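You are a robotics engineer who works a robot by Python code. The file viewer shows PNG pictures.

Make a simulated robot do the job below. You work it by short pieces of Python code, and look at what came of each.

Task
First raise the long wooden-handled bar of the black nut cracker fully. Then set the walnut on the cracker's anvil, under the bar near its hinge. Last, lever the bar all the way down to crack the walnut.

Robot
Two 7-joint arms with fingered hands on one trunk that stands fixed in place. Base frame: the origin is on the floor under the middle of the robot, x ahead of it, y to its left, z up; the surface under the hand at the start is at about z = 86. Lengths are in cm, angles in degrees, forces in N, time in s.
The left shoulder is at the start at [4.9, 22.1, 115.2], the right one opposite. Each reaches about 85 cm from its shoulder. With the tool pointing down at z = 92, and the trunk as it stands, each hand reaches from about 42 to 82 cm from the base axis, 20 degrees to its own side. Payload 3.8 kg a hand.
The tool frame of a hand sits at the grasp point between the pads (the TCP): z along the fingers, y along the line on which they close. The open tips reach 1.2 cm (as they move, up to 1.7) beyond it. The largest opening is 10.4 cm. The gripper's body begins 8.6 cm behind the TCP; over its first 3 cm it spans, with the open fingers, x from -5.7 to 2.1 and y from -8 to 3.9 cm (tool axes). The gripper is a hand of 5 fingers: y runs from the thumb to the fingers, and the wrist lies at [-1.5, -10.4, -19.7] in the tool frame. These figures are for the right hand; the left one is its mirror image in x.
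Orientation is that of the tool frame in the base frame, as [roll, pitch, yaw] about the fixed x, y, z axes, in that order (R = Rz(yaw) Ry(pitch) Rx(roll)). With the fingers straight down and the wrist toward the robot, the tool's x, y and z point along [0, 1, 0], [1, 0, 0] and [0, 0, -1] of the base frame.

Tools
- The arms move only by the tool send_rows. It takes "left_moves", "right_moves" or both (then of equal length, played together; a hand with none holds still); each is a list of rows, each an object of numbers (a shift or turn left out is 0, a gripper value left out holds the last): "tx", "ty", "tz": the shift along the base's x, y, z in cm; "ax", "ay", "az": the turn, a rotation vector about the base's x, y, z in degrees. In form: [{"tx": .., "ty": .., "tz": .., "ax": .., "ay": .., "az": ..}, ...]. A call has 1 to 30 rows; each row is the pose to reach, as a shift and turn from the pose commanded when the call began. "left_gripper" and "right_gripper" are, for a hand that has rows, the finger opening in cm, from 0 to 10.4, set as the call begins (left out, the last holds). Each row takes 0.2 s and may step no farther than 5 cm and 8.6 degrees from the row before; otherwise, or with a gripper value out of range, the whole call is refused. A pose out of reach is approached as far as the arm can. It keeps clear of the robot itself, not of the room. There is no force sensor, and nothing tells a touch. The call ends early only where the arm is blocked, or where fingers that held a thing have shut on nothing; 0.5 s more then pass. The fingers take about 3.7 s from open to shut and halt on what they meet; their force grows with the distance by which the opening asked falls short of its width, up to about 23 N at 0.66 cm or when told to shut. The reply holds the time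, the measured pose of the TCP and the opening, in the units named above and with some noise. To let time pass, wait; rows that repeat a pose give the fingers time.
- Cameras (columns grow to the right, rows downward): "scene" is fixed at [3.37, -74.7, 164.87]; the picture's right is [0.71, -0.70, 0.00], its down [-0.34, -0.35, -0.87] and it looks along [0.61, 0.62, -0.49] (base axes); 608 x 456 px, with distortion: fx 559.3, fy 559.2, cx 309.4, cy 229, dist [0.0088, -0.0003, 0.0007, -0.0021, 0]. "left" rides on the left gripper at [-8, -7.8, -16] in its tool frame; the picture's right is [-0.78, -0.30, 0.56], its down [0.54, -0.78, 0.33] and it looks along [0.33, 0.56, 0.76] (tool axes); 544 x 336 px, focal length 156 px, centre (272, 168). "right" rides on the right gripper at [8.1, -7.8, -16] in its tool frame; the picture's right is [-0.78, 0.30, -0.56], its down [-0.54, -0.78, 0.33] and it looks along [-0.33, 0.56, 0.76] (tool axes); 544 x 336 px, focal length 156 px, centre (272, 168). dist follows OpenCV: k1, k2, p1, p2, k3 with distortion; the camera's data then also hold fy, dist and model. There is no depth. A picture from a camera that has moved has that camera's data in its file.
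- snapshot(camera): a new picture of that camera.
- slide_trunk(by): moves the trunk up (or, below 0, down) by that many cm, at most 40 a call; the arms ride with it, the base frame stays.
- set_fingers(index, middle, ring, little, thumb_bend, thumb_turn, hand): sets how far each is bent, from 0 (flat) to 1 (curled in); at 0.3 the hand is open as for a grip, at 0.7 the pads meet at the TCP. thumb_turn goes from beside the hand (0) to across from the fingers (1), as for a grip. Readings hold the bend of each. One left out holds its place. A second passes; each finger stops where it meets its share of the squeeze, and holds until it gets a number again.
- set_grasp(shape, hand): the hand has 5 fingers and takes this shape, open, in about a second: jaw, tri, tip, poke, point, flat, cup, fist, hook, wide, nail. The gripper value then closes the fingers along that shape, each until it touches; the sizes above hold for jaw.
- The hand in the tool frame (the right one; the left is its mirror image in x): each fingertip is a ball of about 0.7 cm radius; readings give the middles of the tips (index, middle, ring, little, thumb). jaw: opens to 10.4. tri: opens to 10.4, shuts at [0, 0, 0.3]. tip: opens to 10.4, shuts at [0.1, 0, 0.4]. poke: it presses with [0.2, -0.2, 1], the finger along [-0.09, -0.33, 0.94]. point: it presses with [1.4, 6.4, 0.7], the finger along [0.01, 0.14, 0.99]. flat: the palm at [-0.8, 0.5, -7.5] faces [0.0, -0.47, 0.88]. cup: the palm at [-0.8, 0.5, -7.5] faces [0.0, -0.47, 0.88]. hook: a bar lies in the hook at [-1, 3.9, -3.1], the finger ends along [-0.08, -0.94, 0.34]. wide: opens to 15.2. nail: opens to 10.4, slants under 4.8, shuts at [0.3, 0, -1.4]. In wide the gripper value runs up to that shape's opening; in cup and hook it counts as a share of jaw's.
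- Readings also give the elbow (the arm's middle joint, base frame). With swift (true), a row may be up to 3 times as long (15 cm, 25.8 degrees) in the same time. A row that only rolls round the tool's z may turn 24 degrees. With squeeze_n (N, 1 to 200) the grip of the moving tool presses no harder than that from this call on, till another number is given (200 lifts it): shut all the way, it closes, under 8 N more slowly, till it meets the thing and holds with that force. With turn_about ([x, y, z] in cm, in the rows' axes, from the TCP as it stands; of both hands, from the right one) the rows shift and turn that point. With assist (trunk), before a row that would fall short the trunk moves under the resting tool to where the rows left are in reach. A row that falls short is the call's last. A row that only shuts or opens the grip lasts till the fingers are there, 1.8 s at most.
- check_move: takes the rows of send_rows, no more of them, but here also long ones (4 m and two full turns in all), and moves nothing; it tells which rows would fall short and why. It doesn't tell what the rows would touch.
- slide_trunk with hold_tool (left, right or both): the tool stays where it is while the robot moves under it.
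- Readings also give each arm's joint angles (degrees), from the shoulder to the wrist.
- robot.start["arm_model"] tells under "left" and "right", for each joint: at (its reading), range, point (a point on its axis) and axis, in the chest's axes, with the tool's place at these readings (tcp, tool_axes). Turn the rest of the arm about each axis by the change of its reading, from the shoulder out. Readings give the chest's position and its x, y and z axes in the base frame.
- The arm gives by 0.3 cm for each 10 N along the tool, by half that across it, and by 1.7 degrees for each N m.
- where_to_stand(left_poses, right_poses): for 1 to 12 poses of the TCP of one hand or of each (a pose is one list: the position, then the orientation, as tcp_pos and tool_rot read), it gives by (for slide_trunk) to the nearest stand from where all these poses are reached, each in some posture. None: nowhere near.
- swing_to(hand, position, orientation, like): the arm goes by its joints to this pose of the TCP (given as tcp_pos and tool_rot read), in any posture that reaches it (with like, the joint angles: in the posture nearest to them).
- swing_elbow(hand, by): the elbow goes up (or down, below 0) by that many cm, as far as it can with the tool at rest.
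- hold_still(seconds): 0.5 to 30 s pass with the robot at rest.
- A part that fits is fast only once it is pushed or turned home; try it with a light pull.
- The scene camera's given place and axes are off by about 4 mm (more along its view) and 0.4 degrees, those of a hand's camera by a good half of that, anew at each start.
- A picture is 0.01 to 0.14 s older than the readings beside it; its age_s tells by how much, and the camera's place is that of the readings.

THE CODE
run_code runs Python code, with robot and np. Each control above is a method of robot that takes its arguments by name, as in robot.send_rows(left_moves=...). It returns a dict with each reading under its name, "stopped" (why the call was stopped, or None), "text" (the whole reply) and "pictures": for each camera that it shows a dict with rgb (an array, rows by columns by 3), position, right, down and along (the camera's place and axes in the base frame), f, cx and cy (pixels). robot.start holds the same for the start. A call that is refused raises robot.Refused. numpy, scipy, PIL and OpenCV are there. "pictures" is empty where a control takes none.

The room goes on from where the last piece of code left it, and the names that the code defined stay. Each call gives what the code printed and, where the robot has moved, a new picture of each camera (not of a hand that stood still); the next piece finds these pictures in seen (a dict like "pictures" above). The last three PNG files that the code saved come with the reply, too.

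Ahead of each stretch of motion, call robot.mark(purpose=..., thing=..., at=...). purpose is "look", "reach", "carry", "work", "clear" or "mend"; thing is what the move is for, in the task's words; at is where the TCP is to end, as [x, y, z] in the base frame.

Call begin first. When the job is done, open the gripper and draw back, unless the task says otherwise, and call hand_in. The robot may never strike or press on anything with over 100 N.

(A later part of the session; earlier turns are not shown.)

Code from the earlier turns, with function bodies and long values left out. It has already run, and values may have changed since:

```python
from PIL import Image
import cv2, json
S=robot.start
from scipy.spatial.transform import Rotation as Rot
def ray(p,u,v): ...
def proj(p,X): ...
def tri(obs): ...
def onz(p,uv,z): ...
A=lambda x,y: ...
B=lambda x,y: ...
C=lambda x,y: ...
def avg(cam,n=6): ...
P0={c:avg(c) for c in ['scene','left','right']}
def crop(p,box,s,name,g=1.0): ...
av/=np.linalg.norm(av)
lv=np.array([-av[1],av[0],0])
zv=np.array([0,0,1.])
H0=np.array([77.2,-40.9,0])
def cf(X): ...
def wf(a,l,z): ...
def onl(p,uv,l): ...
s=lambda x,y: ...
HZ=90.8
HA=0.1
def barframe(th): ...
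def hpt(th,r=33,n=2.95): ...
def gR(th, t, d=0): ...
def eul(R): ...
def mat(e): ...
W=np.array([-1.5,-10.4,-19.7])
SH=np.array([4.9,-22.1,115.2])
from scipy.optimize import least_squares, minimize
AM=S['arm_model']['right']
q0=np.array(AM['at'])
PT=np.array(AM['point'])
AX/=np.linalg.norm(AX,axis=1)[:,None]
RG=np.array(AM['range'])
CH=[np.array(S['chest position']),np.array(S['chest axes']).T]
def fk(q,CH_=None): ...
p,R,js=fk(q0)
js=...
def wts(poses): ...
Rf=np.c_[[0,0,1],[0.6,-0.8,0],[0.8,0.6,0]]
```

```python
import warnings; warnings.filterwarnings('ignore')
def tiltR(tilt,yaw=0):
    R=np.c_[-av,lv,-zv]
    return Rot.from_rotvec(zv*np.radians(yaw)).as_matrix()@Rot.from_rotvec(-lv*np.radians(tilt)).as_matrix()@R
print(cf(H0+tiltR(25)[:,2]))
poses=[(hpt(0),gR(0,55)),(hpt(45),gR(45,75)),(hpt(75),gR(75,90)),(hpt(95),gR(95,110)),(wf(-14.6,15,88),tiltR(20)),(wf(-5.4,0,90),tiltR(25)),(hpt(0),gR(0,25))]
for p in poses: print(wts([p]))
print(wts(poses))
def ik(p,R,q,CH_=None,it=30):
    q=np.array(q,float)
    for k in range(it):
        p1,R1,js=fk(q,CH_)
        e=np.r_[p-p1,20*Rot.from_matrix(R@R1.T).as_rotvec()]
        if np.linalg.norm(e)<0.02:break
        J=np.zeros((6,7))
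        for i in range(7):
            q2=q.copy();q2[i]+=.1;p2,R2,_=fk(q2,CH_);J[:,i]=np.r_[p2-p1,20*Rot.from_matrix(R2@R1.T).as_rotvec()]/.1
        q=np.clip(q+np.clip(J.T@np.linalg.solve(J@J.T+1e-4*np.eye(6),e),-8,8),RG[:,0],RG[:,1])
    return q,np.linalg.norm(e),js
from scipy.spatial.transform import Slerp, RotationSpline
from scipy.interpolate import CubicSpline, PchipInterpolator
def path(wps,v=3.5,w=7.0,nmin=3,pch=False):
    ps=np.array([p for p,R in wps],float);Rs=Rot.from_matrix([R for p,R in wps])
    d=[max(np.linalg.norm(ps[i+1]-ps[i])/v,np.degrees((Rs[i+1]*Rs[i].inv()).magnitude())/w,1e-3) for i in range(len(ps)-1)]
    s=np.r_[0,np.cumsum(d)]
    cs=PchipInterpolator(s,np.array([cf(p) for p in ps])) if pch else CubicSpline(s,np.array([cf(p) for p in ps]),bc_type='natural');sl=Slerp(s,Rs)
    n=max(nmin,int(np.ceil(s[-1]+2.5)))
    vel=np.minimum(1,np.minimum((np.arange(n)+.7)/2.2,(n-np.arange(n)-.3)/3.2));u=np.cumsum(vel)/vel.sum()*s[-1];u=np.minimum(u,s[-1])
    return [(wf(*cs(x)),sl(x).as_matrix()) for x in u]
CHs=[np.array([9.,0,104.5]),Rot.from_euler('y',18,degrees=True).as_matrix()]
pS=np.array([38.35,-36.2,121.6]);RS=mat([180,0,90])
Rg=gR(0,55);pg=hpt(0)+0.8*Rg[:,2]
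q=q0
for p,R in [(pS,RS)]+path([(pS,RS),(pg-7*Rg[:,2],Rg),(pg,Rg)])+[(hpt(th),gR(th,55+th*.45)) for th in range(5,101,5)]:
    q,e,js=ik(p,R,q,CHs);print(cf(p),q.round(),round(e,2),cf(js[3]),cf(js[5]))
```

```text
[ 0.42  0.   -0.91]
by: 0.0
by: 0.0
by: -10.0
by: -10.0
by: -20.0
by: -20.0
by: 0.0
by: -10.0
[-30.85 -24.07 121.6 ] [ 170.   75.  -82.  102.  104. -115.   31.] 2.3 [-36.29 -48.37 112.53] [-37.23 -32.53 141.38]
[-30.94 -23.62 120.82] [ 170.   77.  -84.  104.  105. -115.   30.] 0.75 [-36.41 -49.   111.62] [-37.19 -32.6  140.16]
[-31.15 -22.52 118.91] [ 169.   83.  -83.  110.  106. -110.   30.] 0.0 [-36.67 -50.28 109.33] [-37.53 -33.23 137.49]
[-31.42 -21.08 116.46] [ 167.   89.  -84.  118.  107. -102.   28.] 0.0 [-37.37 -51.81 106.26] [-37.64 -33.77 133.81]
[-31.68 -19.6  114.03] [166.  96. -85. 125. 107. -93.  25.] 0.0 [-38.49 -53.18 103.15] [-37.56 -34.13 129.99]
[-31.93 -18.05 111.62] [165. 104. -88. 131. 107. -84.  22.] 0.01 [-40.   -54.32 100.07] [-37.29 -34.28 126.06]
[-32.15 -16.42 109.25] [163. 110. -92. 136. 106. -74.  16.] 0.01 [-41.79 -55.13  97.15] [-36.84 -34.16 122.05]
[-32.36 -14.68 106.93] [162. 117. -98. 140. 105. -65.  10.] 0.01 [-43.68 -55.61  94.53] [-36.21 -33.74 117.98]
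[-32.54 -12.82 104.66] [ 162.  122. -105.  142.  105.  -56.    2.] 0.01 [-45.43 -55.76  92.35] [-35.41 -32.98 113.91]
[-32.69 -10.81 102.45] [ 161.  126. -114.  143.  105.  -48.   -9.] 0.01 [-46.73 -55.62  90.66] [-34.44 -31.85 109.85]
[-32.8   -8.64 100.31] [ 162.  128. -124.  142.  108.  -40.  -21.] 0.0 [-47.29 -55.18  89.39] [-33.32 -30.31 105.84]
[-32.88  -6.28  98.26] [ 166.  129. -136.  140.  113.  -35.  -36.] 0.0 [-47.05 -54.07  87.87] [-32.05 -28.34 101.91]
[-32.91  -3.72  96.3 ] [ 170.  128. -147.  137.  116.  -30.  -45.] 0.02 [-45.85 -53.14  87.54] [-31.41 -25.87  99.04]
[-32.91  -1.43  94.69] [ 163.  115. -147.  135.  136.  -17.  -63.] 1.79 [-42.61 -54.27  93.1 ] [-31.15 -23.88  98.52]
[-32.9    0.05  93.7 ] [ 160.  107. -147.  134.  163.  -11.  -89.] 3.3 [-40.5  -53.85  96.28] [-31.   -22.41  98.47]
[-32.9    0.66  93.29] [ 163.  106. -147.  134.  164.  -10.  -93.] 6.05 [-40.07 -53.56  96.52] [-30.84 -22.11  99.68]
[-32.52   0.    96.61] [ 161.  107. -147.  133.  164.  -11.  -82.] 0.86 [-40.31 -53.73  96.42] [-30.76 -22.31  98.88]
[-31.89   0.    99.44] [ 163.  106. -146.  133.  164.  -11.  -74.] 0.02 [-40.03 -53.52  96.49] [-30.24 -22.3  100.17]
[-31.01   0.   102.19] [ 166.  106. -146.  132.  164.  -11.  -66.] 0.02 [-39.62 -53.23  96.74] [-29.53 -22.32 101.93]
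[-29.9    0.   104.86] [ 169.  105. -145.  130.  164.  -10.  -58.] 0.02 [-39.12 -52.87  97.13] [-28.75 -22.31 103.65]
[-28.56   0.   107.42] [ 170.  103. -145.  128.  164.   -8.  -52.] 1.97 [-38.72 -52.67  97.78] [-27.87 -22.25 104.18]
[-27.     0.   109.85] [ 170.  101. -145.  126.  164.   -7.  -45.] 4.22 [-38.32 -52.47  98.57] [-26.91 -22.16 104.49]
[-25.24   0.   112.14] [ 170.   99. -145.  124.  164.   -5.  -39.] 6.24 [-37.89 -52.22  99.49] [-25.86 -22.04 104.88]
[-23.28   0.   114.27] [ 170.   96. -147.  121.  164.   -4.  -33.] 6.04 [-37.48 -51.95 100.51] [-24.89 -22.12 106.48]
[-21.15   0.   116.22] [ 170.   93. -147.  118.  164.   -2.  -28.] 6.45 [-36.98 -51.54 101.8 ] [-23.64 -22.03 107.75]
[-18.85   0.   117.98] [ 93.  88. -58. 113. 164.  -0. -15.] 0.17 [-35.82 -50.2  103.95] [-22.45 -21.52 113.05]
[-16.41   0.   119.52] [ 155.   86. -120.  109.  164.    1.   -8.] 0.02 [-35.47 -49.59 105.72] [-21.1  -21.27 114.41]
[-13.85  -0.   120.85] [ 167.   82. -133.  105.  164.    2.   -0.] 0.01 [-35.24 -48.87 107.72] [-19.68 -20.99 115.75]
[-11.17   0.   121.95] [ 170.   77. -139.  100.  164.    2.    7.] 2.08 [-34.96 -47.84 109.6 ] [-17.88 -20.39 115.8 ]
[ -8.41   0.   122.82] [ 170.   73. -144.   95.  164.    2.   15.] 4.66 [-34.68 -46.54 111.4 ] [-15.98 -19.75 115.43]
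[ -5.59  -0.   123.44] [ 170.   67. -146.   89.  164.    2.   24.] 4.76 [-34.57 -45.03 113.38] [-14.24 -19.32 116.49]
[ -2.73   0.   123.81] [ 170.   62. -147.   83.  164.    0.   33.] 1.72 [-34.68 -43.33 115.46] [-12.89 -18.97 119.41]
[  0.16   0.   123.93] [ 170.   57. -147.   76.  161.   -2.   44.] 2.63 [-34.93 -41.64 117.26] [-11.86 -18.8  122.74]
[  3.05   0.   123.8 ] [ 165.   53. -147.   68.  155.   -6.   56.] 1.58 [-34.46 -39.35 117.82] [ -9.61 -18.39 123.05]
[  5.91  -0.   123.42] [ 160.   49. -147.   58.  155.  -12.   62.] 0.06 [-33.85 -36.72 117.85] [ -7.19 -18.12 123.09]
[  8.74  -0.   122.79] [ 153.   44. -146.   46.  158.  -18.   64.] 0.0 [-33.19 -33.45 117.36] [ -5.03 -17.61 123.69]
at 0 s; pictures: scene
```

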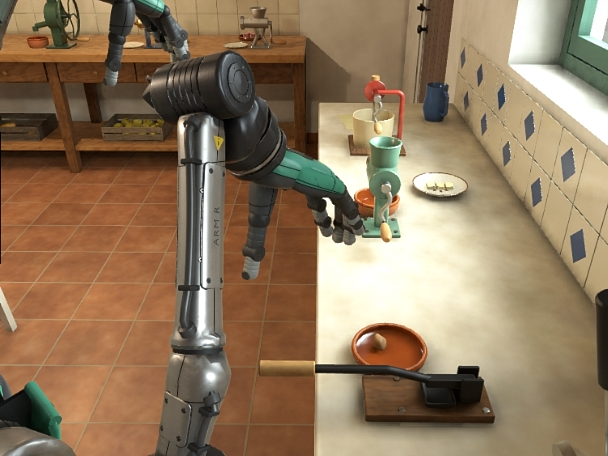

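```python
def rows(cur,seq):
    out=[]
    for p,R in seq:
        d=np.array(p)-cur[0];w=Rot.from_matrix(R@cur[1].T).as_rotvec(degrees=True)
        out.append(dict(zip(['tx','ty','tz','ax','ay','az'],[round(float(x),3) for x in np.r_[d,w]])))
    return out
def meas(n=6):
    rs=[robot.snapshot(camera='scene') for i in range(n)]
    return np.mean([r['right_tcp_pos'] for r in rs],0),Rot.from_euler('xyz',[r['right_tool_rot'] for r in rs],degrees=True).mean().as_matrix(),rs
r=robot.snapshot(camera='scene');print(r['text'])
CUR=(np.array([38.35,-36.2,133.6]),mat([180,0,90]))
for t0,k,d in [(55,.45,0),(45,.55,0),(45,.55,20)]:
    Rg=gR(0,t0,d);pg=hpt(0)+0.8*Rg[:,2]
    q=q0;print(t0,k,d)
    seq=path([CUR,(pg-7*Rg[:,2],Rg),(pg,Rg)])+[(hpt(th),gR(th,t0+th*k,d)) for th in range(10,101,10)]
    for i,(p,R) in enumerate(seq):
        q,e,js=ik(p,R,q)
        if i>10:print(cf(p),q.round(),round(e,2),cf(js[3]),cf(js[5]))
    print(len(seq),robot.check_move(right_moves=rows(CUR,seq))['text'])
```

```text
taken
55 0.45 0
[-32.83  -8.48 100.46] [ 146.  108. -147.  126.  155.  -15.  -82.] 2.18 [-46.93 -60.07 107.98] [-32.64 -30.42 106.83]
[-32.89  -6.19  98.24] [ 156.  110. -147.  123.  164.  -18. -103.] 14.34 [-46.59 -59.32 106.69] [-30.79 -30.73 110.79]
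[-32.91  -3.67  96.23] [ 157.  115. -147.  127.  164.  -17. -106.] 25.51 [-46.12 -58.32 105.35] [-29.21 -31.62 114.58]
[-32.91  -1.41  94.65] [ 159.  116. -147.  128.  164.  -14. -110.] 30.03 [-46.12 -58.08 104.87] [-29.29 -31.76 115.28]
[-32.9    0.05  93.69] [ 162.  119. -147.  130.  164.  -13. -111.] 33.56 [-46.37 -57.66 103.68] [-29.72 -32.03 115.94]
[-32.9    0.66  93.29] [ 162.  119. -147.  130.  164.  -12. -112.] 34.4 [-46.38 -57.66 103.67] [-29.66 -32.07 115.91]
[-31.89   0.    99.44] [ 169.  117. -147.  125.  164.  -15.  -99.] 27.5 [-46.49 -57.57 103.35] [-30.54 -31.78 116.16]
[-29.9    0.   104.86] [ 170.  114. -147.  120.  164.  -13.  -87.] 23.09 [-45.72 -57.69 104.81] [-28.89 -32.01 116.71]
[-27.     0.   109.85] [ 170.  110. -147.  116.  164.  -10.  -76.] 20.49 [-44.84 -57.73 106.66] [-26.81 -32.42 117.54]
[-23.28   0.   114.27] [ 170.  105. -147.  111.  164.   -6.  -68.] 19.94 [-43.85 -57.63 109.05] [-24.66 -32.78 118.96]
[-18.85   0.   117.98] [ 45.  69. -37.  96. 164. -12. -57.] 14.99 [-38.68 -50.01 108.65] [-20.94 -22.29 109.6 ]
[-13.85  -0.   120.85] [ 59.  66. -39.  91. 164.  -3. -25.] 0.02 [-37.69 -47.58 108.53] [-19.68 -20.99 115.75]
[ -8.41   0.   122.82] [ 81.  66. -62.  81. 164.  -1. -10.] 0.02 [-36.45 -45.93 112.46] [-16.57 -20.32 118.26]
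[ -2.73   0.   123.81] [103.  61. -88.  68. 164.  -1.   8.] 0.01 [-35.68 -43.21 116.82] [-13.09 -19.54 120.46]
[  3.05   0.   123.8 ] [ 114.   51. -107.   49.  164.   -6.   27.] 0.01 [-35.53 -38.34 120.14] [ -9.24 -18.63 122.3 ]
[  8.74  -0.   122.79] [ 108.   35. -102.   17.  150.  -20.   43.] 8.72 [-37.65 -26.06 117.69] [ -7.16 -13.93 120.36]
27 right hand would fall short: row 13, 14, 15, 16, 17, 18, 19, 20, 21, 22, 23, 24, 25, 26, 27 (row 13: joint 3, 5 at its end (1 is at the shoulder); short by 3.1 cm and 5.0 degrees; no clear posture reaches the last pose from here; with assist the robot looks for a place from which the rows are in reach)
right fingertips at the last pose, as now bent (base frame): [[87.0, -51.7, 122.3], [86.9, -51.5, 120.6], [86.4, -51.5, 119.0], [84.5, -52.3, 117.6], [80.2, -42.2, 123.7]]
45 0.55 0
[-32.83  -7.38 101.65] [ 127.   98. -127.  126.  132.  -14.  -50.] 0.01 [-44.28 -58.88 112.96] [-32.87 -28.14 109.98]
[-32.89  -5.32  99.18] [ 146.   93. -147.  122.  164.  -12.  -99.] 7.5 [-42.41 -57.02 113.91] [-31.48 -26.23 109.83]
[-32.91  -3.13  96.81] [ 18.  79. -25. 117. 164. -13. -93.] 0.17 [-41.75 -55.2  109.09] [-31.41 -24.46 103.37]
[-32.91  -1.19  94.88] [ 25.  74. -34. 114. 156. -13. -88.] 0.01 [-41.28 -53.49 106.71] [-31.41 -22.53 101.44]
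[-32.9    0.05  93.68] [ 29.  71. -38. 111. 153. -12. -87.] 0.0 [-41.   -52.33 105.51] [-31.41 -21.28 100.24]
[-32.9    0.57  93.18] [ 30.  69. -40. 110. 152. -12. -87.] 0.0 [-40.91 -51.85 105.04] [-31.4  -20.77  99.74]
[-31.89   0.    99.44] [ 28.  71. -32. 111. 161. -16. -81.] 0.01 [-40.96 -52.68 106.15] [-29.63 -21.87 103.59]
[-29.9    0.   104.86] [ 29.  71. -27. 109. 164. -18. -71.] 0.02 [-40.77 -52.41 106.2 ] [-27.68 -22.19 106.57]
[-27.     0.   109.85] [ 33.  69. -24. 106. 164. -17. -59.] 0.02 [-40.33 -51.58 106.07] [-25.59 -22.32 109.3 ]
[-23.28   0.   114.27] [ 40.  68. -27. 101. 164. -15. -47.] 0.01 [-39.54 -50.42 106.52] [-23.36 -22.24 111.84]
[-18.85   0.   117.98] [ 51.  68. -33.  95. 164. -12. -35.] 0.01 [-38.5  -49.07 107.76] [-20.98 -21.95 114.23]
[-13.85  -0.   120.85] [ 65.  67. -46.  88. 164.  -9. -23.] 0.02 [-37.37 -47.55 109.89] [-18.4  -21.46 116.5 ]
[ -8.41   0.   122.82] [ 83.  66. -64.  78. 163.  -6.  -8.] 0.02 [-36.34 -45.68 112.89] [-15.56 -20.79 118.62]
[ -2.73   0.   123.81] [101.  61. -86.  66. 164.  -5.   7.] 0.0 [-35.62 -42.92 116.61] [-12.41 -19.9  120.58]
[  3.05   0.   123.8 ] [ 112.   51. -105.   48.  164.   -8.   25.] 0.01 [-35.48 -38.14 119.82] [ -8.91 -18.84 122.3 ]
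[  8.74  -0.   122.79] [ 108.   33. -102.   14.  152.  -22.   41.] 10.11 [-38.09 -25.04 117.33] [ -7.36 -13.44 119.7 ]
27 right hand would fall short: row 13, 14, 15, 16, 17, 18, 19, 20, 21, 22, 23, 24, 25, 26, 27 (row 13: joint 3, 5 at its end (1 is at the shoulder); short by 0.8 cm and 1.0 degrees; no clear posture reaches the last pose from here; with assist the robot looks for a place from which the rows are in reach)
right fingertips at the last pose, as now bent (base frame): [[87.0, -51.7, 122.3], [86.9, -51.5, 120.6], [86.4, -51.5, 119.0], [84.5, -52.3, 117.6], [80.2, -42.2, 123.7]]
45 0.55 20
[-36.04  -7.05 101.33] [ 123.  100. -128.  143.    7.  -21.   61.] 0.0 [-45.18 -59.65 112.47] [-42.31 -27.01 109.25]
[-35.41  -5.07  98.93] [ 134.   94. -147.  138.  -28.  -19.   91.] 0.01 [-43.05 -57.66 113.11] [-41.06 -25.66 105.59]
[-34.49  -2.97  96.66] [ 128.   83. -147.  132.  -51.  -26.  117.] 0.0 [-40.07 -54.01 115.89] [-39.83 -23.83 102.74]
[-33.54  -1.13  94.82] [ 123.   74. -146.  127.  -55.  -31.  125.] 0.01 [-38.16 -50.57 117.23] [-38.88 -21.99 100.9 ]
[-32.89   0.05  93.68] [ 120.   70. -144.  123.  -57.  -34.  128.] 0.0 [-37.26 -48.48 117.59] [-38.23 -20.81  99.77]
[-32.63   0.53  93.22] [ 119.   68. -144.  122.  -57.  -35.  129.] 0.0 [-36.95 -47.65 117.64] [-37.97 -20.32  99.3 ]
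[-31.89   0.    99.44] [ 127.   77. -142.  124.  -55.  -25.  138.] 0.0 [-38.63 -51.47 117.47] [-36.44 -21.34 104.36]
[-29.9    0.   104.86] [ 131.   80. -137.  123.  -51.  -19.  148.] 0.01 [-39.46 -52.95 117.29] [-34.24 -21.63 108.55]
[-27.     0.   109.85] [ 134.   81. -134.  119.  -44.  -14.  155.] 0.01 [-39.67 -53.23 117.7 ] [-31.67 -21.73 112.44]
[-23.28   0.   114.27] [ 138.   79. -133.  113.  -34.  -11.  160.] 0.0 [-39.45 -52.63 118.88] [-28.77 -21.62 116.04]
[-18.85   0.   117.98] [ 143.   74. -135.  105.  -23.   -8.  165.] 0.0 [-39.06 -51.28 120.99] [-25.53 -21.31 119.34]
[-13.85  -0.   120.85] [ 147.   67. -140.   95.  -13.   -6.  171.] 0.0 [-38.76 -49.07 123.77] [-21.94 -20.8  122.35]
[ -8.41   0.   122.82] [ 148.   58. -144.   82.    4.   -1.  172.] 0.01 [-38.61 -45.71 126.68] [-17.97 -20.11 125.02]
[ -2.73   0.   123.81] [ 148.   46. -147.   67.   24.    7.  172.] 9.22 [-39.37 -40.61 130.26] [-16.03 -17.41 131.53]
[  3.05   0.   123.8 ] [ 148.   36. -147.   57.   33.   14.  172.] 23.04 [-40.76 -36.64 132.6 ] [-17.14 -14.33 137.9 ]
[  8.74  -0.   122.79] [ 110.   21. -147.    8.   14.   40.  172.] 16.32 [-37.42 -28.66 122.19] [ -7.3  -16.6  127.82]
27 right hand would fall short: row 8, 9, 10, 11, 12, 13, 14, 15, 27 (row 8: joint 4 at its end (1 is at the shoulder); short by 2.1 cm and 3.0 degrees; no clear posture reaches the last pose from here; with assist the robot looks for a place from which the rows are in reach)
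right fingertips at the last pose, as now bent (base frame): [[87.1, -51.5, 122.2], [86.6, -51.7, 120.6], [85.6, -52.1, 119.2], [83.5, -53.1, 118.5], [80.2, -42.2, 123.7]]
at 0 s; pictures: scene
```

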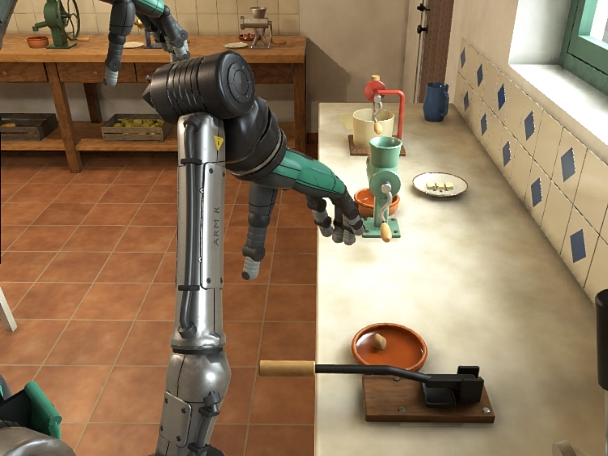

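```python
def ik2(p,R,q,CH_=None,ez=None,wq=0.002):
    def f(x):
        p1,R1,js=fk(x,CH_)
        r=np.r_[p-p1,20*Rot.from_matrix(R@R1.T).as_rotvec(),wq*(x-q)]
        return r if ez is None else np.r_[r,0.2*(js[3][2]-ez)]
    q=np.clip(np.array(q,float),RG[:,0]+.01,RG[:,1]-.01)
    s=least_squares(f,q,bounds=(RG[:,0],RG[:,1]))
    return s.x,np.linalg.norm(s.fun[:6]),fk(s.x,CH_)[2]
for t0,k,d in [(40,.6,0),(40,.6,-10)]:
  for ez0 in [94,98,103]:
    q=[30,50,-30,105,120,-25,-60];print(t0,k,d,ez0)
    for th in [0,20,40,60,75,90]:
        q,e,js=ik2(hpt(th),gR(th,t0+k*th,d),q,ez=ez0+th*th/90*.12)
        print(th,q.round(),round(e,2),cf(js[3]),cf(js[5]))
```

```text
40 0.6 0 94
0 [ 12.  43.  -4. 112.  87. -40. -40.] 0.0 [-47.34 -48.33  94.02] [-31.4  -20.68 102.14]
20 [ 21.  41.   2. 108.  99. -43. -26.] 0.0 [-45.44 -45.81  94.53] [-27.16 -21.98 108.02]
40 [ 33.  39.   3.  99. 100. -41.  -5.] 0.0 [-42.78 -42.35  96.14] [-22.61 -22.31 112.74]
60 [ 47.  35.   3.  86.  86. -39.  21.] 0.0 [-40.24 -37.53  98.81] [-17.74 -21.67 116.87]
75 [ 61.  23.  14.  71.  62. -46.  34.] 0.02 [-39.64 -29.89 101.83] [-13.62 -20.56 119.73]
90 [ 76.  25.   9.  49.  49. -41.  49.] 0.29 [-37.47 -28.55 108.46] [ -9.08 -18.92 122.1 ]
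40 0.6 0 98
0 [ 15.  54. -12. 112.  95. -30. -41.] 0.0 [-44.59 -50.57  98.01] [-31.4  -20.68 102.14]
20 [ 21.  53.  -6. 108. 112. -33. -30.] 0.0 [-43.27 -49.07  98.53] [-27.16 -21.97 108.02]
40 [ 33.  52.  -7.  99. 116. -30. -11.] 0.0 [-40.99 -46.55 100.13] [-22.61 -22.31 112.74]
60 [ 49.  50. -13.  86. 105. -25.  18.] 0.0 [-38.48 -43.02 102.81] [-17.74 -21.67 116.87]
75 [ 62.  46. -17.  71.  86. -26.  44.] 0.0 [-36.86 -39.   105.5 ] [-13.59 -20.56 119.74]
90 [ 77.  27.   3.  47.  55. -39.  50.] 0.02 [-36.99 -29.58 109.07] [ -8.77 -18.95 122.28]
40 0.6 0 103
0 [ 23.  65. -26. 112. 109. -20. -46.] 0.0 [-41.92 -51.87 103.01] [-31.4  -20.68 102.14]
20 [ 26.  65. -17. 108. 132. -24. -43.] 0.0 [-41.33 -51.35 103.53] [-27.16 -21.97 108.02]
40 [ 39.  64. -21.  99. 143. -21. -28.] 0.0 [-39.6  -49.47 105.13] [-22.61 -22.31 112.74]
60 [ 58.  63. -34.  86. 136. -14.   0.] 0.0 [-37.48 -46.41 107.81] [-17.74 -21.67 116.87]
75 [ 75.  58. -46.  71. 112. -13.  37.] 0.01 [-35.99 -42.86 110.52] [-13.59 -20.56 119.74]
90 [ 89.  47. -53.  47.  96. -20.  60.] 0.0 [-35.19 -36.63 113.81] [ -8.75 -18.95 122.3 ]
40 0.6 -10 94
0 [ 17.  41.  -5. 105.  99. -49. -46.] 0.0 [-46.35 -46.55  94.02] [-28.   -20.32 101.71]
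20 [ 25.  39.   1. 100. 112. -50. -32.] 0.0 [-44.81 -44.13  94.53] [-24.08 -21.53 106.53]
40 [ 35.  38.   2.  92. 116. -44. -16.] 0.0 [-42.58 -41.28  96.13] [-20.17 -21.8  110.36]
60 [ 47.  36.   1.  81. 108. -35.   6.] 0.0 [-40.24 -37.79  98.81] [-16.16 -21.12 113.86]
75 [ 58.  30.   4.  68.  87. -33.  28.] 0.0 [-38.99 -33.2  101.53] [-12.76 -20.   116.44]
90 [ 73.  24.  10.  49.  62. -33.  43.] 0.16 [-37.9  -28.53 106.97] [ -8.91 -18.37 118.82]
40 0.6 -10 98
0 [ 20.  52. -15. 105. 111. -39. -50.] 0.0 [-43.68 -49.04  98.01] [-28.   -20.32 101.71]
20 [ 26.  51.  -9. 100. 128. -41. -40.] 0.0 [-42.55 -47.59  98.53] [-24.08 -21.53 106.53]
40 [ 36.  51. -10.  92. 138. -34. -27.] 0.0 [-40.62 -45.49 100.13] [-20.17 -21.8  110.36]
60 [ 49.  50. -17.  81. 138. -24.  -8.] 0.0 [-38.42 -42.72 102.8 ] [-16.16 -21.12 113.86]
75 [ 62.  48. -23.  68. 121. -17.  19.] 0.0 [-36.89 -39.57 105.52] [-12.76 -20.   116.44]
90 [ 75.  38. -21.  48.  87. -21.  49.] 0.0 [-36.18 -33.51 108.84] [ -8.71 -18.39 118.89]
40 0.6 -10 103
0 [ 29.  64. -30. 105. 129. -30. -59.] 0.0 [-41.12 -50.49 102.99] [-28.   -20.32 101.71]
20 [ 32.  63. -24. 100. 149. -33. -54.] 0.0 [-40.53 -49.89 103.53] [-24.08 -21.53 106.53]
40 [ 43.  62. -26.  92. 164. -29. -44.] 0.03 [-39.17 -48.07 104.68] [-20.16 -21.81 110.4 ]
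60 [ 56.  58. -31.  81. 164. -20. -25.] 0.12 [-37.56 -44.86 106.07] [-16.13 -21.16 114.02]
75 [ 72.  56. -46.  68. 164. -12. -10.] 0.09 [-36.09 -42.11 109.35] [-12.75 -20.03 116.56]
90 [ 90.  49. -66.  48. 148.  -8.  23.] 0.01 [-35.17 -37.32 113.85] [ -8.71 -18.39 118.89]
at 0 s; pictures: none, as the robot has not moved
```

```python
T0,K=42,0.6
Rg=gR(0,T0);pg=hpt(0)+0.8*Rg[:,2]
ppre=pg-7*Rg[:,2]
qp,e,js=ik2(ppre,Rg,[13,50,-8,118,90,-35,-35],ez=98);print(qp,e)
for s_ in np.linspace(0,1,11):
    p,R,js=fk(q0+(qp-q0)*s_);print(p,cf(p),eul(R),cf(js[3]),cf(js[5]))
for mid in [[48,-27,118],[50,-22,116],[52,-24,115]]:
    Rm=Slerp([0,1],Rot.from_matrix([CUR[1],Rg]))(0.45).as_matrix()
    seq=path([CUR,(np.array(mid,float),Rm),(ppre,Rg),(pg,Rg)])+[(hpt(th),gR(th,T0+th*K)) for th in range(10,91,10)]
    print(mid,len(seq),robot.check_move(right_moves=rows(CUR,seq))['text'])
```

```text
[  3.92  53.44   4.94 119.17  99.05 -36.61 -40.54] 0.0005583008340525477
[ 38.33 -36.28 133.67] [-30.81 -24.14 133.67] [-179.99    0.03   90.01] [-39.59 -49.64 125.35] [-37.16 -32.56 153.39]
[ 42.65 -32.85 130.04] [-30.17 -18.67 130.04] [179.44   1.44 101.93] [-38.11 -47.77 123.44] [-35.16 -28.12 149.7 ]
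[ 46.06 -29.34 125.98] [-30.23 -13.77 125.98] [178.09   1.37 113.2 ] [-36.93 -46.2  120.9 ] [-33.41 -24.45 145.37]
[ 48.55 -25.93 121.76] [-30.87  -9.59 121.76] [175.39   0.3  123.31] [-36.17 -45.07 117.85] [-31.96 -21.62 140.59]
[ 50.21 -22.81 117.64] [-31.89  -6.22 117.64] [171.14  -1.1  131.82] [-35.93 -44.46 114.44] [-30.82 -19.66 135.49]
[ 51.19 -20.22 113.8 ] [-33.02  -3.69 113.8 ] [165.57  -2.3  138.38] [-36.27 -44.46 110.86] [-30.02 -18.57 130.22]
[ 51.69 -18.34 110.3 ] [-33.99  -2.   110.3 ] [159.16  -2.98 142.66] [-37.23 -45.09 107.32] [-29.55 -18.34 124.91]
[ 51.88 -17.36 107.11] [-34.55  -1.17 107.11] [152.57  -3.06 144.41] [-38.81 -46.35 104.04] [-29.45 -18.94 119.7 ]
[ 51.85 -17.39 104.13] [-34.55  -1.22 104.13] [146.48  -2.58 143.59] [-40.95 -48.19 101.27] [-29.72 -20.32 114.72]
[ 51.57 -18.49 101.23] [-33.97  -2.19 101.23] [141.48  -1.6  140.37] [-43.59 -50.52  99.19] [-30.37 -22.41 110.11]
[ 50.95 -20.63  98.36] [-32.9   -4.15  98.36] [138.    -0.   135.14] [-46.58 -53.21  98.  ] [-31.4  -25.11 106.02]
[48, -27, 118] 26 right hand would fall short: row 14 (row 14: joint 5 at its end (1 is at the shoulder); short by 3.1 cm and 3.0 degrees; another posture of the arm reaches the last pose; with assist the robot looks for a place from which the rows are in reach)
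right fingertips at the last pose, as now bent (base frame): [[83.2, -47.4, 124.3], [83.4, -47.4, 122.6], [83.1, -47.6, 120.9], [81.5, -48.7, 119.4], [75.8, -38.4, 123.7]]
[50, -22, 116] 26 right hand would fall short: row 14 (row 14: joint 5 at its end (1 is at the shoulder); short by 2.0 cm and 2.0 degrees; another posture of the arm reaches the last pose; with assist the robot looks for a place from which the rows are in reach)
right fingertips at the last pose, as now bent (base frame): [[83.2, -47.4, 124.3], [83.4, -47.4, 122.6], [83.1, -47.6, 120.9], [81.5, -48.7, 119.4], [75.8, -38.4, 123.7]]
[52, -24, 115] 26 right hand would fall short: row 14 (row 14: joint 5 at its end (1 is at the shoulder); short by 2.0 cm and 2.0 degrees; another posture of the arm reaches the last pose; with assist the robot looks for a place from which the rows are in reach)
right fingertips at the last pose, as now bent (base frame): [[83.2, -47.4, 124.3], [83.4, -47.4, 122.6], [83.1, -47.6, 120.9], [81.5, -48.7, 119.4], [75.8, -38.4, 123.7]]
at 0 s; pictures: scene
```

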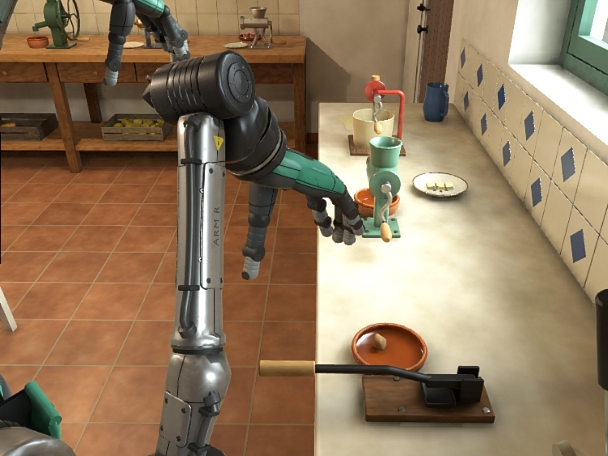

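```python
L=lambda x:[round(float(v),2) for v in x]
def show(r):
    print('stopped',r['stopped'],'t',r['clock'],'cf',cf(r['right_tcp_pos']),'rot',r['right_tool_rot'],'w',r['right_gripper_width'],'\n q',r['right_joint angles'],'elbow',cf(r['right_elbow']),'\n tips',r['right_fingertips'],r['right_bend'])
robot.mark(purpose='reach',thing='wooden handle of the nut cracker bar',at=L(pg))
r=robot.swing_to(hand='right',position=L(ppre),orientation=L(eul(Rg)),like=L(qp))
print(r['text']);show(r);CUR=(ppre,Rg)
P1={c:avg(c,4) for c in ['scene','left','right']}
def over(p,pts,name,s=2.5,box=None,g=0.8):
    h,w=p['rgb'].shape[:2];box=box or (0,0,w,h)
    im=np.array(crop(p,box,s,name,g))
    for X in pts:
        u=(proj(p,X)+.5-np.array(box[:2]))*s
        if np.all(np.abs(u)<1e4): cv2.circle(im,(int(u[0]),int(u[1])),3,(0,255,255),-1)
    Image.fromarray(im).save(name)
mk=[hpt(0,28),hpt(0,33),hpt(0,38),wf(-14.6,14.94,87.1),wf(2,-1.67,92.9),wf(-12.2,-3.6,87.5),wf(-18.8,-4.9,87.3)]
over(P1['right'],mk,'a.png');over(P1['scene'],mk+[ppre+Rg@np.array(t) for t in r['right_fingertips']],'b.png',2)
```

```text
clock: 4.5
left_tcp_pos: [43.16, -1.23, 145.66]
left_tool_rot: [-180.0, 0.0, 90.0]
left_gripper_width: 10.39
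left_shape: jaw
left_bend: [0.3, 0.3, 0.3, 0.3, 0.3, 0.97]
left_fingertips: [[-0.53, 5.89, 0.29], [1.07, 5.86, 0.44], [2.82, 6.05, -0.02], [4.28, 5.71, -2.0], [0.05, -5.88, 0.21]]
left_joint angles: [152.8, -6.1, -68.4, 30.0, 82.3, -115.2, 37.8]
left_elbow: [20.57, 16.38, 139.32]
right_tcp_pos: [51.09, -20.68, 98.3]
right_tool_rot: [138.0, 0.0, 135.3]
right_gripper_width: 10.38
right_shape: jaw
right_bend: [0.3, 0.3, 0.3, 0.3, 0.3, 0.97]
right_fingertips: [[0.72, 5.76, 0.33], [-1.07, 5.87, 0.47], [-2.87, 5.96, 0.07], [-4.32, 5.73, -1.89], [-0.03, -5.92, 0.2]]
right_joint angles: [2.9, 65.2, 0.6, 119.2, 111.5, -26.7, -46.0]
right_elbow: [6.59, -48.61, 102.66]
trunk travel left (down, up): [-23.0, 22.7]
chest position: [0.94, -0.06, 115.71]
chest axes: [[0.9907, 0.0, -0.1361], [0.0, 1.0, 0.0001], [0.1361, -0.0001, 0.9907]]
stopped None t 4.5 cf [-32.77  -4.08  98.3 ] rot [138.0, 0.0, 135.3] w 10.38 
 q [2.9, 65.2, 0.6, 119.2, 111.5, -26.7, -46.0] elbow [-44.61 -55.27 102.66] 
 tips [[0.72, 5.76, 0.33], [-1.07, 5.87, 0.47], [-2.87, 5.96, 0.07], [-4.32, 5.73, -1.89], [-0.03, -5.92, 0.2]] [0.3, 0.3, 0.3, 0.3, 0.3, 0.97]
at 4 s; pictures: scene, right, a.png, b.png
```

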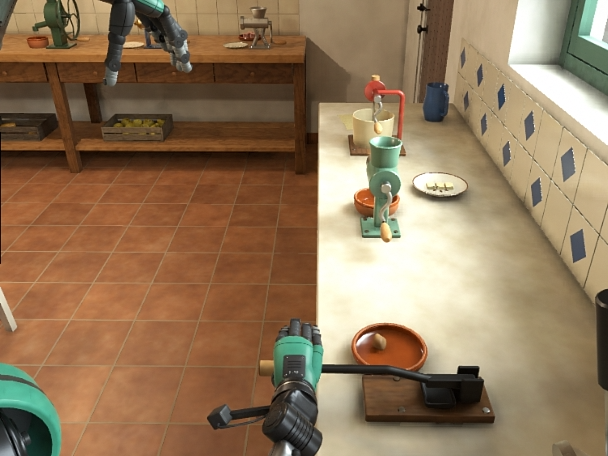

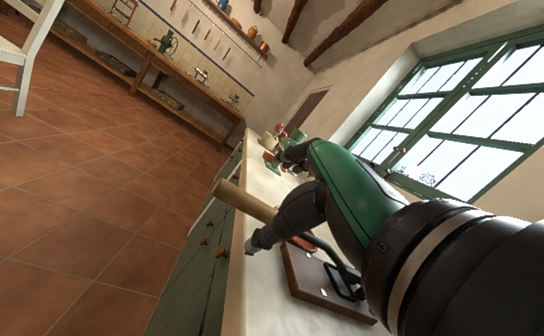

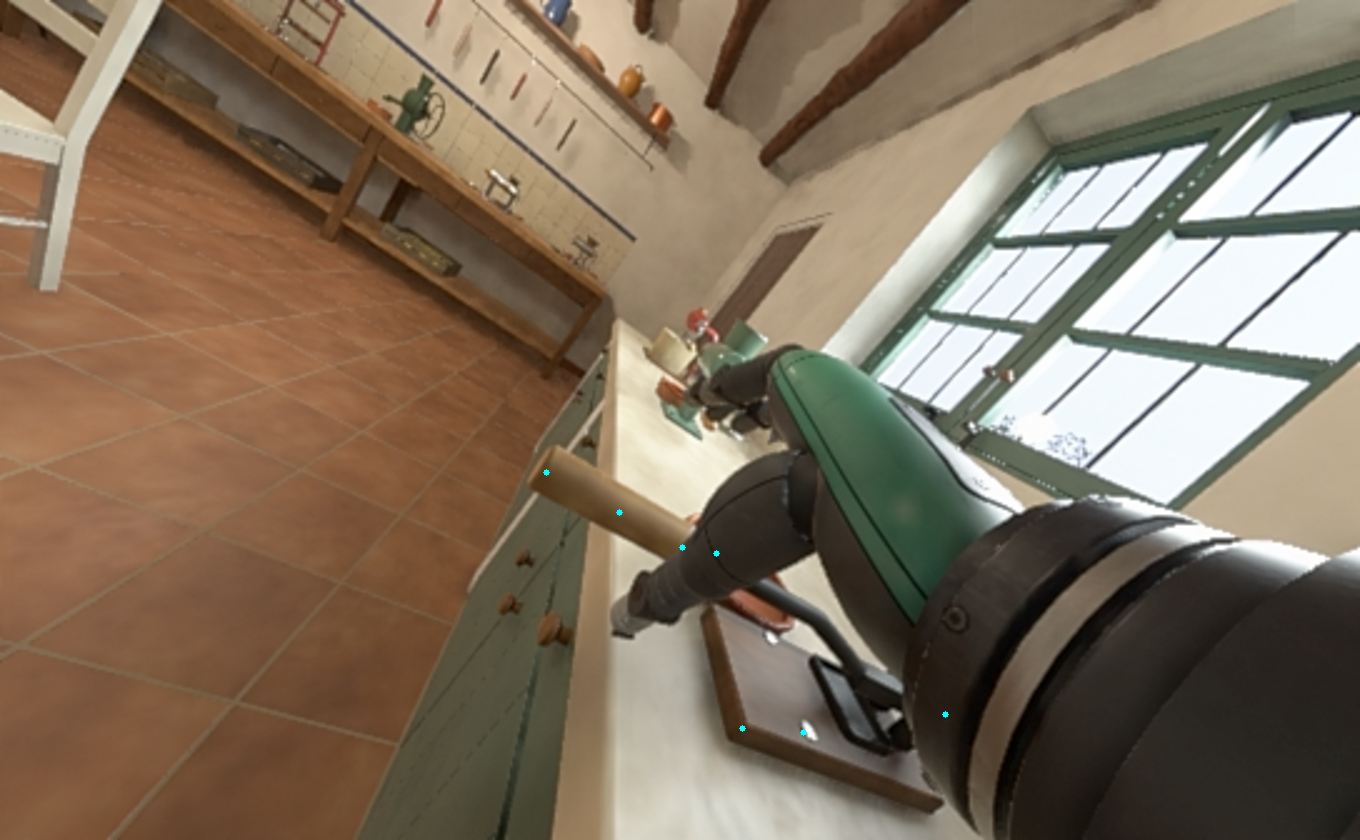

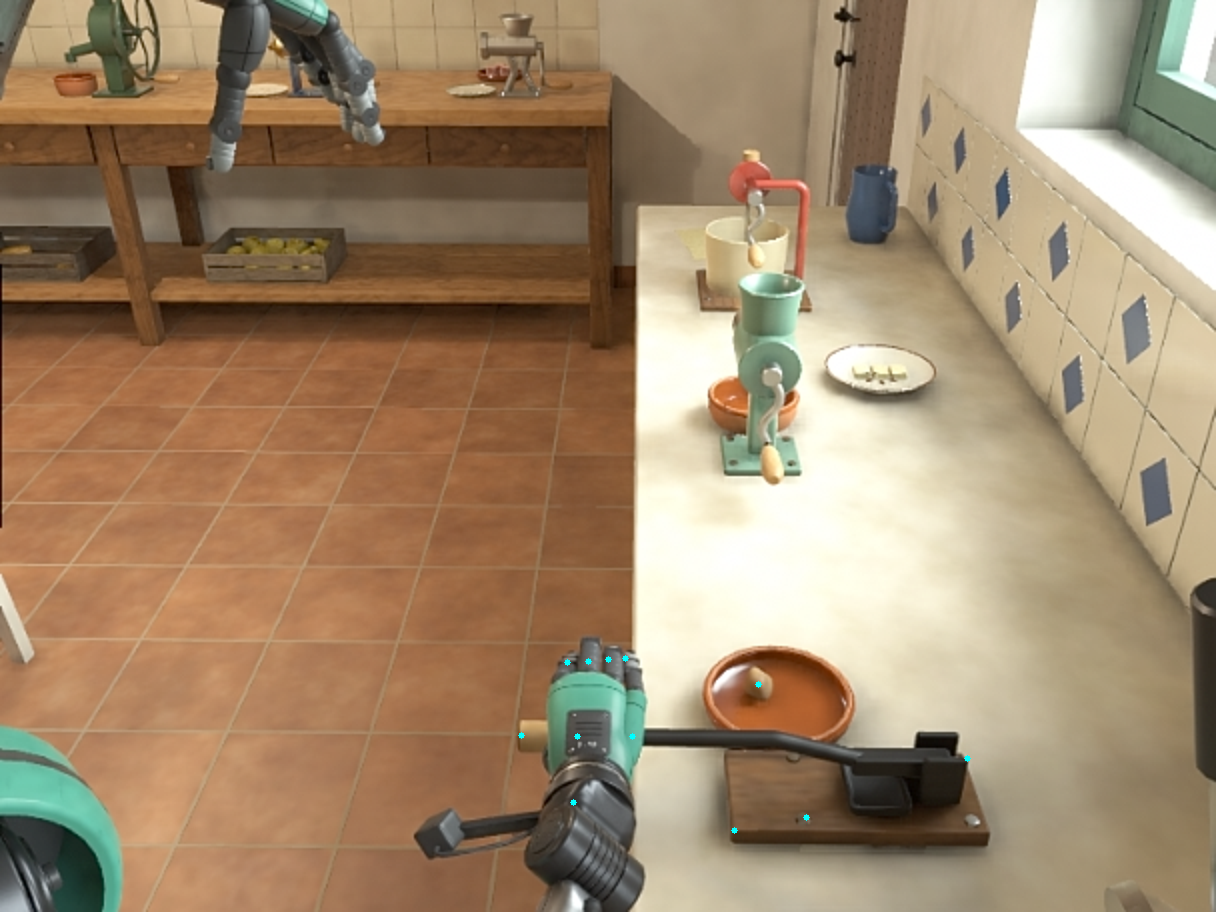

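```python
over(P1['right'],mk,'a.png',7,(200,165,385,336),0.6)
over(P1['left'],mk,'b.png',7,(320,85,470,245),0.7)
def gp(th,t,dz=0.8,r=33,d=0):
    R=gR(th,t,d);return hpt(th,r)+dz*R[:,2],R
for K_ in [0.6,0.5]:
    seq=path([CUR,(pg,Rg)])+[gp(th,T0+th*K_) for th in range(5,96,5)]
    print(len(seq),robot.check_move(right_moves=rows(CUR,seq))['text'])
print(P1['right']['position'],ppre+Rg@np.array([8.1,-7.8,-16]))
```

```text
24 every row is in reach
right fingertips at the last pose, as now bent (base frame): [[85.7, -49.1, 123.5], [85.8, -49.0, 121.8], [85.3, -49.2, 120.1], [83.6, -50.0, 118.7], [78.7, -39.7, 123.9]]
24 right hand would fall short: row 24 (row 24: the arm is stretched; short by 1.5 cm and 3.0 degrees; the last pose is in reach with the trunk moved by -10.0 cm; with assist the robot looks for a place from which the rows are in reach)
right fingertips at the last pose, as now bent (base frame): [[86.3, -48.4, 123.5], [86.4, -48.3, 121.8], [86.0, -48.4, 120.1], [84.4, -49.6, 118.6], [77.9, -40.2, 123.9]]
[ 33.66 -26.7  104.97] [ 33.57 -26.62 105.03]
at 4 s; pictures: scene, a.png, b.png
```

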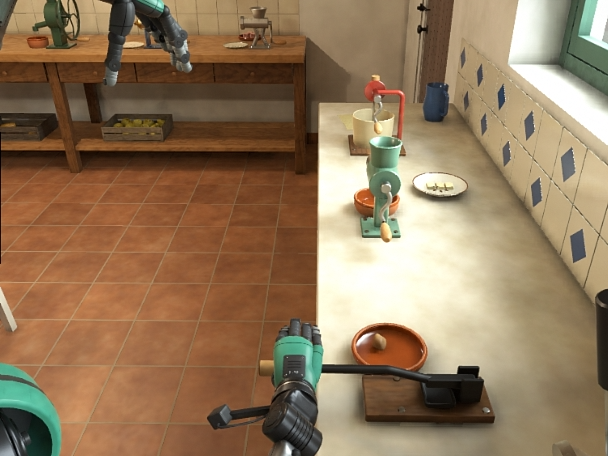

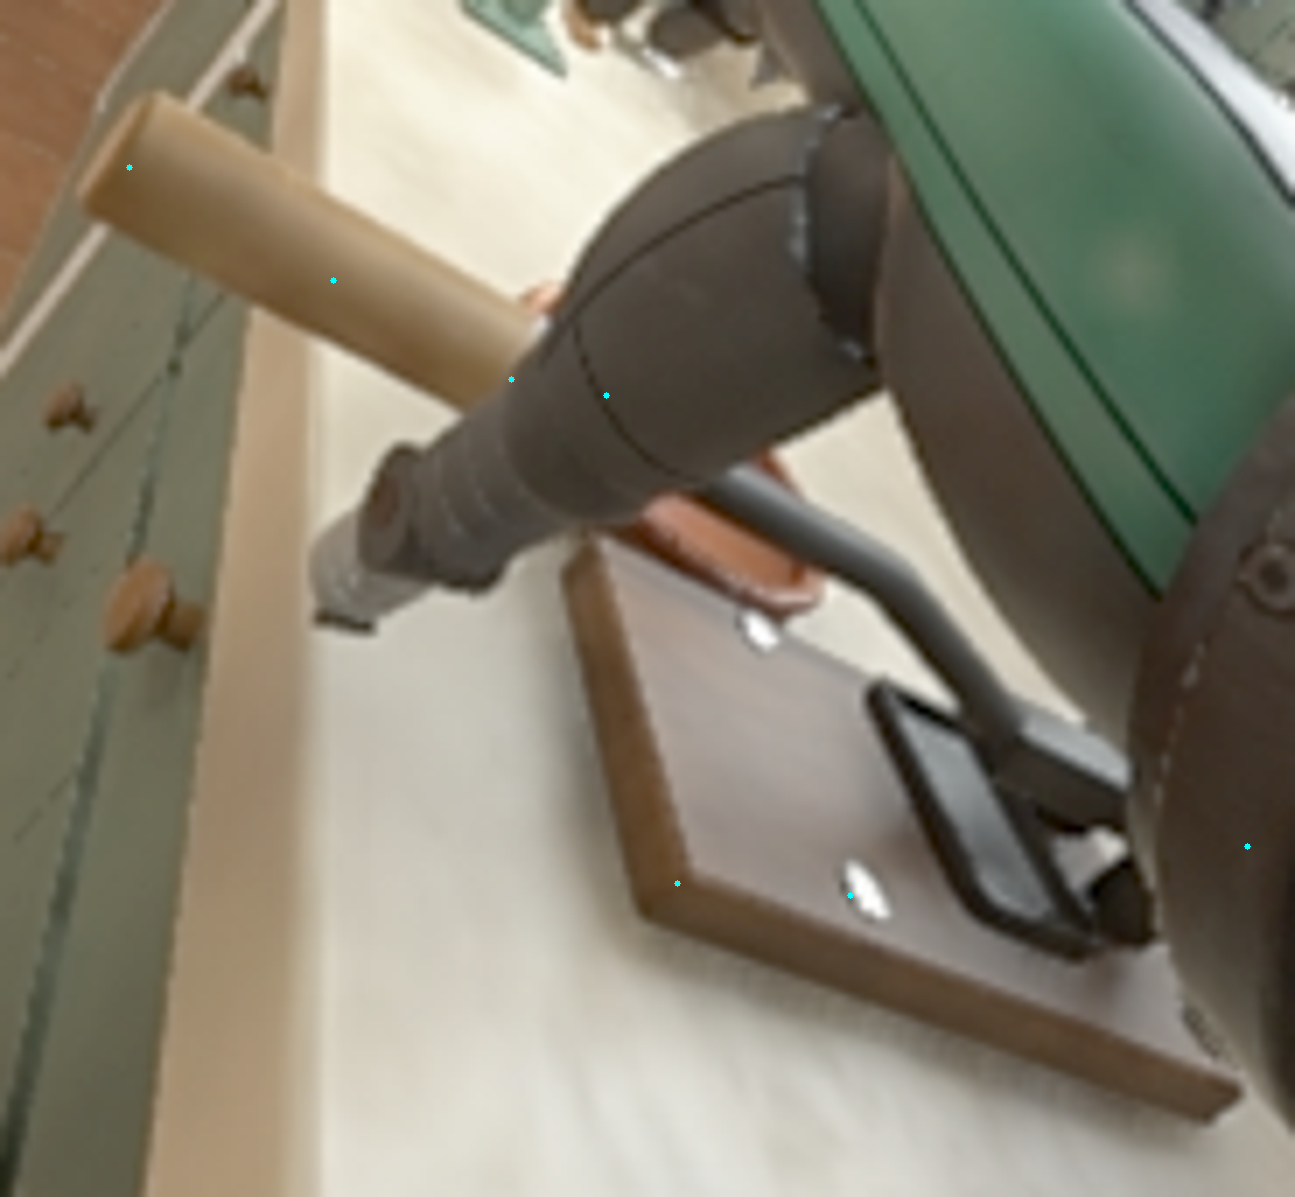

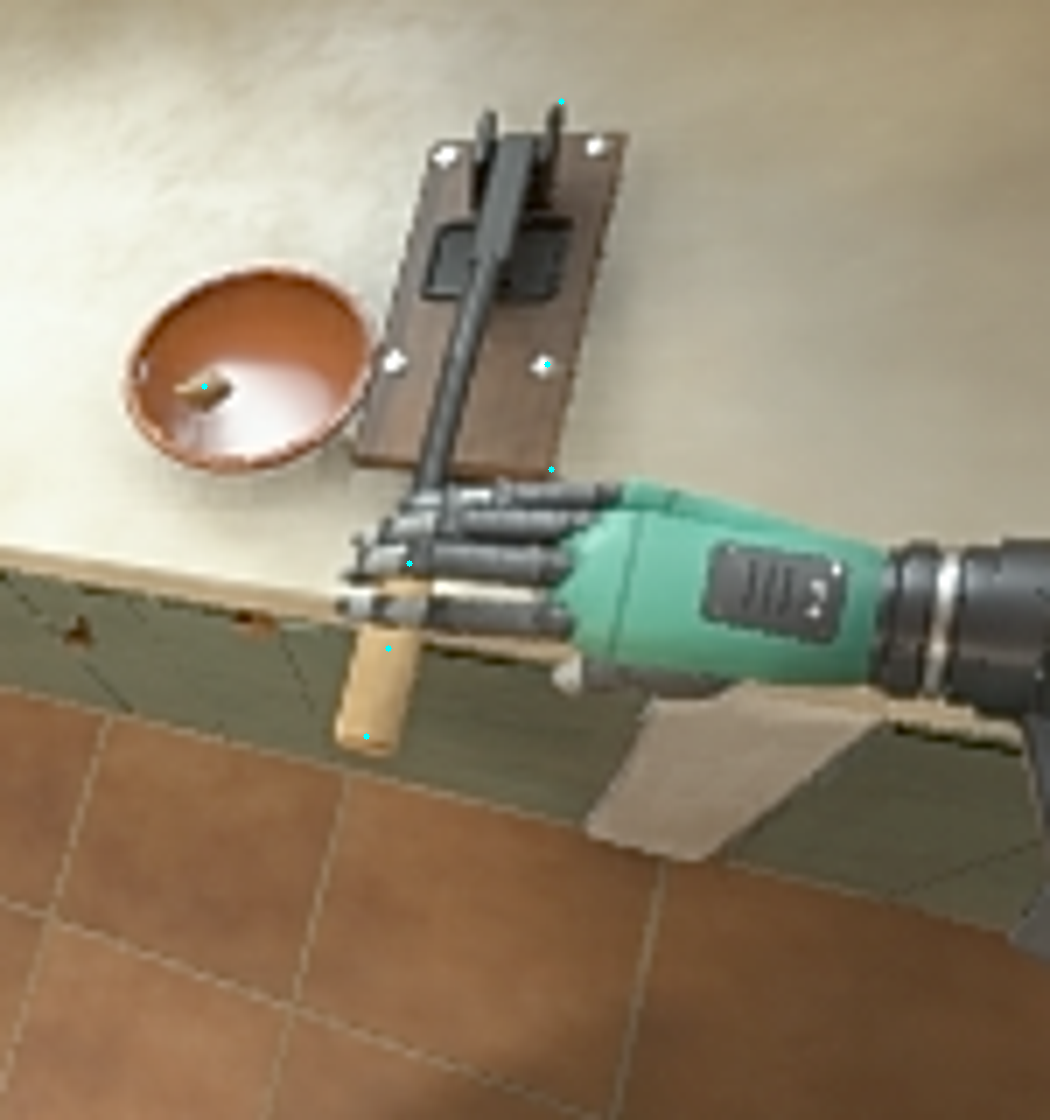

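```python
def go(seq,**kw):
    global CUR
    r=robot.send_rows(right_moves=rows(CUR,seq),**kw)
    CUR=seq[-1];show(r)
    e=np.array(r['right_tcp_pos'])-CUR[0];w=Rot.from_matrix(mat(r['right_tool_rot'])@CUR[1].T).as_rotvec(degrees=True)
    print(' err alz',cf(H0+e),'rot err',cf(H0+w))
    if r['stopped'] or 'short' in r['text']: print(r['text'])
    return r
HZ=90.9
r=go(path([CUR,gp(0,T0,1.0)],v=2.5),right_gripper=5.5)
r=go([CUR],right_gripper=0,squeeze_n=12)
crop(r['pictures']['right'],(200,100,385,280),6,'a.png',0.6)
```

```text
stopped None t 6.0 cf [-32.97   0.7   93.  ] rot [138.0, 0.0, 135.3] w 5.48 
 q [17.2, 56.2, -17.9, 110.7, 103.7, -24.8, -47.9] elbow [-43.87 -50.58  99.  ] 
 tips [[0.55, 3.54, 0.39], [-1.07, 3.54, 0.35], [-2.71, 3.48, 0.03], [-4.2, 3.72, -1.23], [0.03, -3.49, 0.3]] [0.49, 0.49, 0.49, 0.49, 0.5, 1.0]
 err alz [-0.07  0.03 -0.11] rot err [ 0.   -0.    0.16]
stopped None t 8.7 cf [-32.96   0.76  92.96] rot [138.2, 0.0, 135.5] w 0.57 
 q [17.3, 56.1, -18.0, 110.5, 103.8, -25.1, -48.2] elbow [-43.61 -50.61  98.87] 
 tips [[0.48, 0.67, 0.42], [-1.01, 0.26, 0.23], [-2.66, 0.38, 0.04], [-4.15, 1.4, -1.26], [-0.03, -1.32, 0.28]] [0.7, 0.71, 0.71, 0.66, 0.65, 1.0]
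 err alz [-0.06  0.09 -0.15] rot err [-0.2  -0.    0.36]
Traceback (most recent call last):
  File "code13", line 13, in <module>
    crop(r['pictures']['right'],(200,100,385,280),6,'a.png',0.6)
         ~~~~~~~~~~~~~^^^^^^^^^
KeyError: 'right'
at 9 s; pictures: scene, right
```

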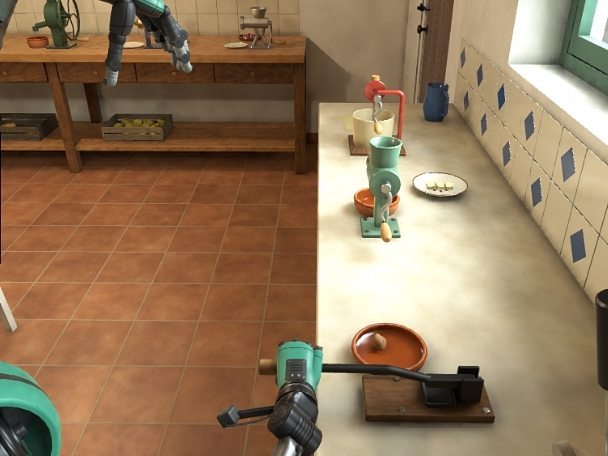

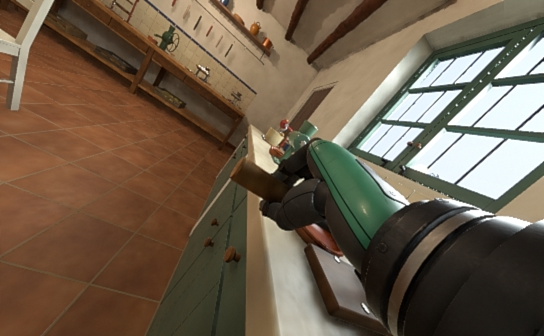

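```python
P2={c:avg(c,4) for c in ['scene','left','right']}
tp=[CUR[0]+CUR[1]@np.array(t) for t in r['right_fingertips']]
over(P2['right'],mk[:3]+tp,'a.png',9,(220,120,345,240),0.55)
over(P2['left'],mk[:3]+tp,'b.png',9,(330,110,450,220),0.7)
over(P2['scene'],mk[:3],'c.png',4.5,(240,300,520,440),0.7)
```

```text
at 9 s; pictures: a.png, b.png, c.png
```

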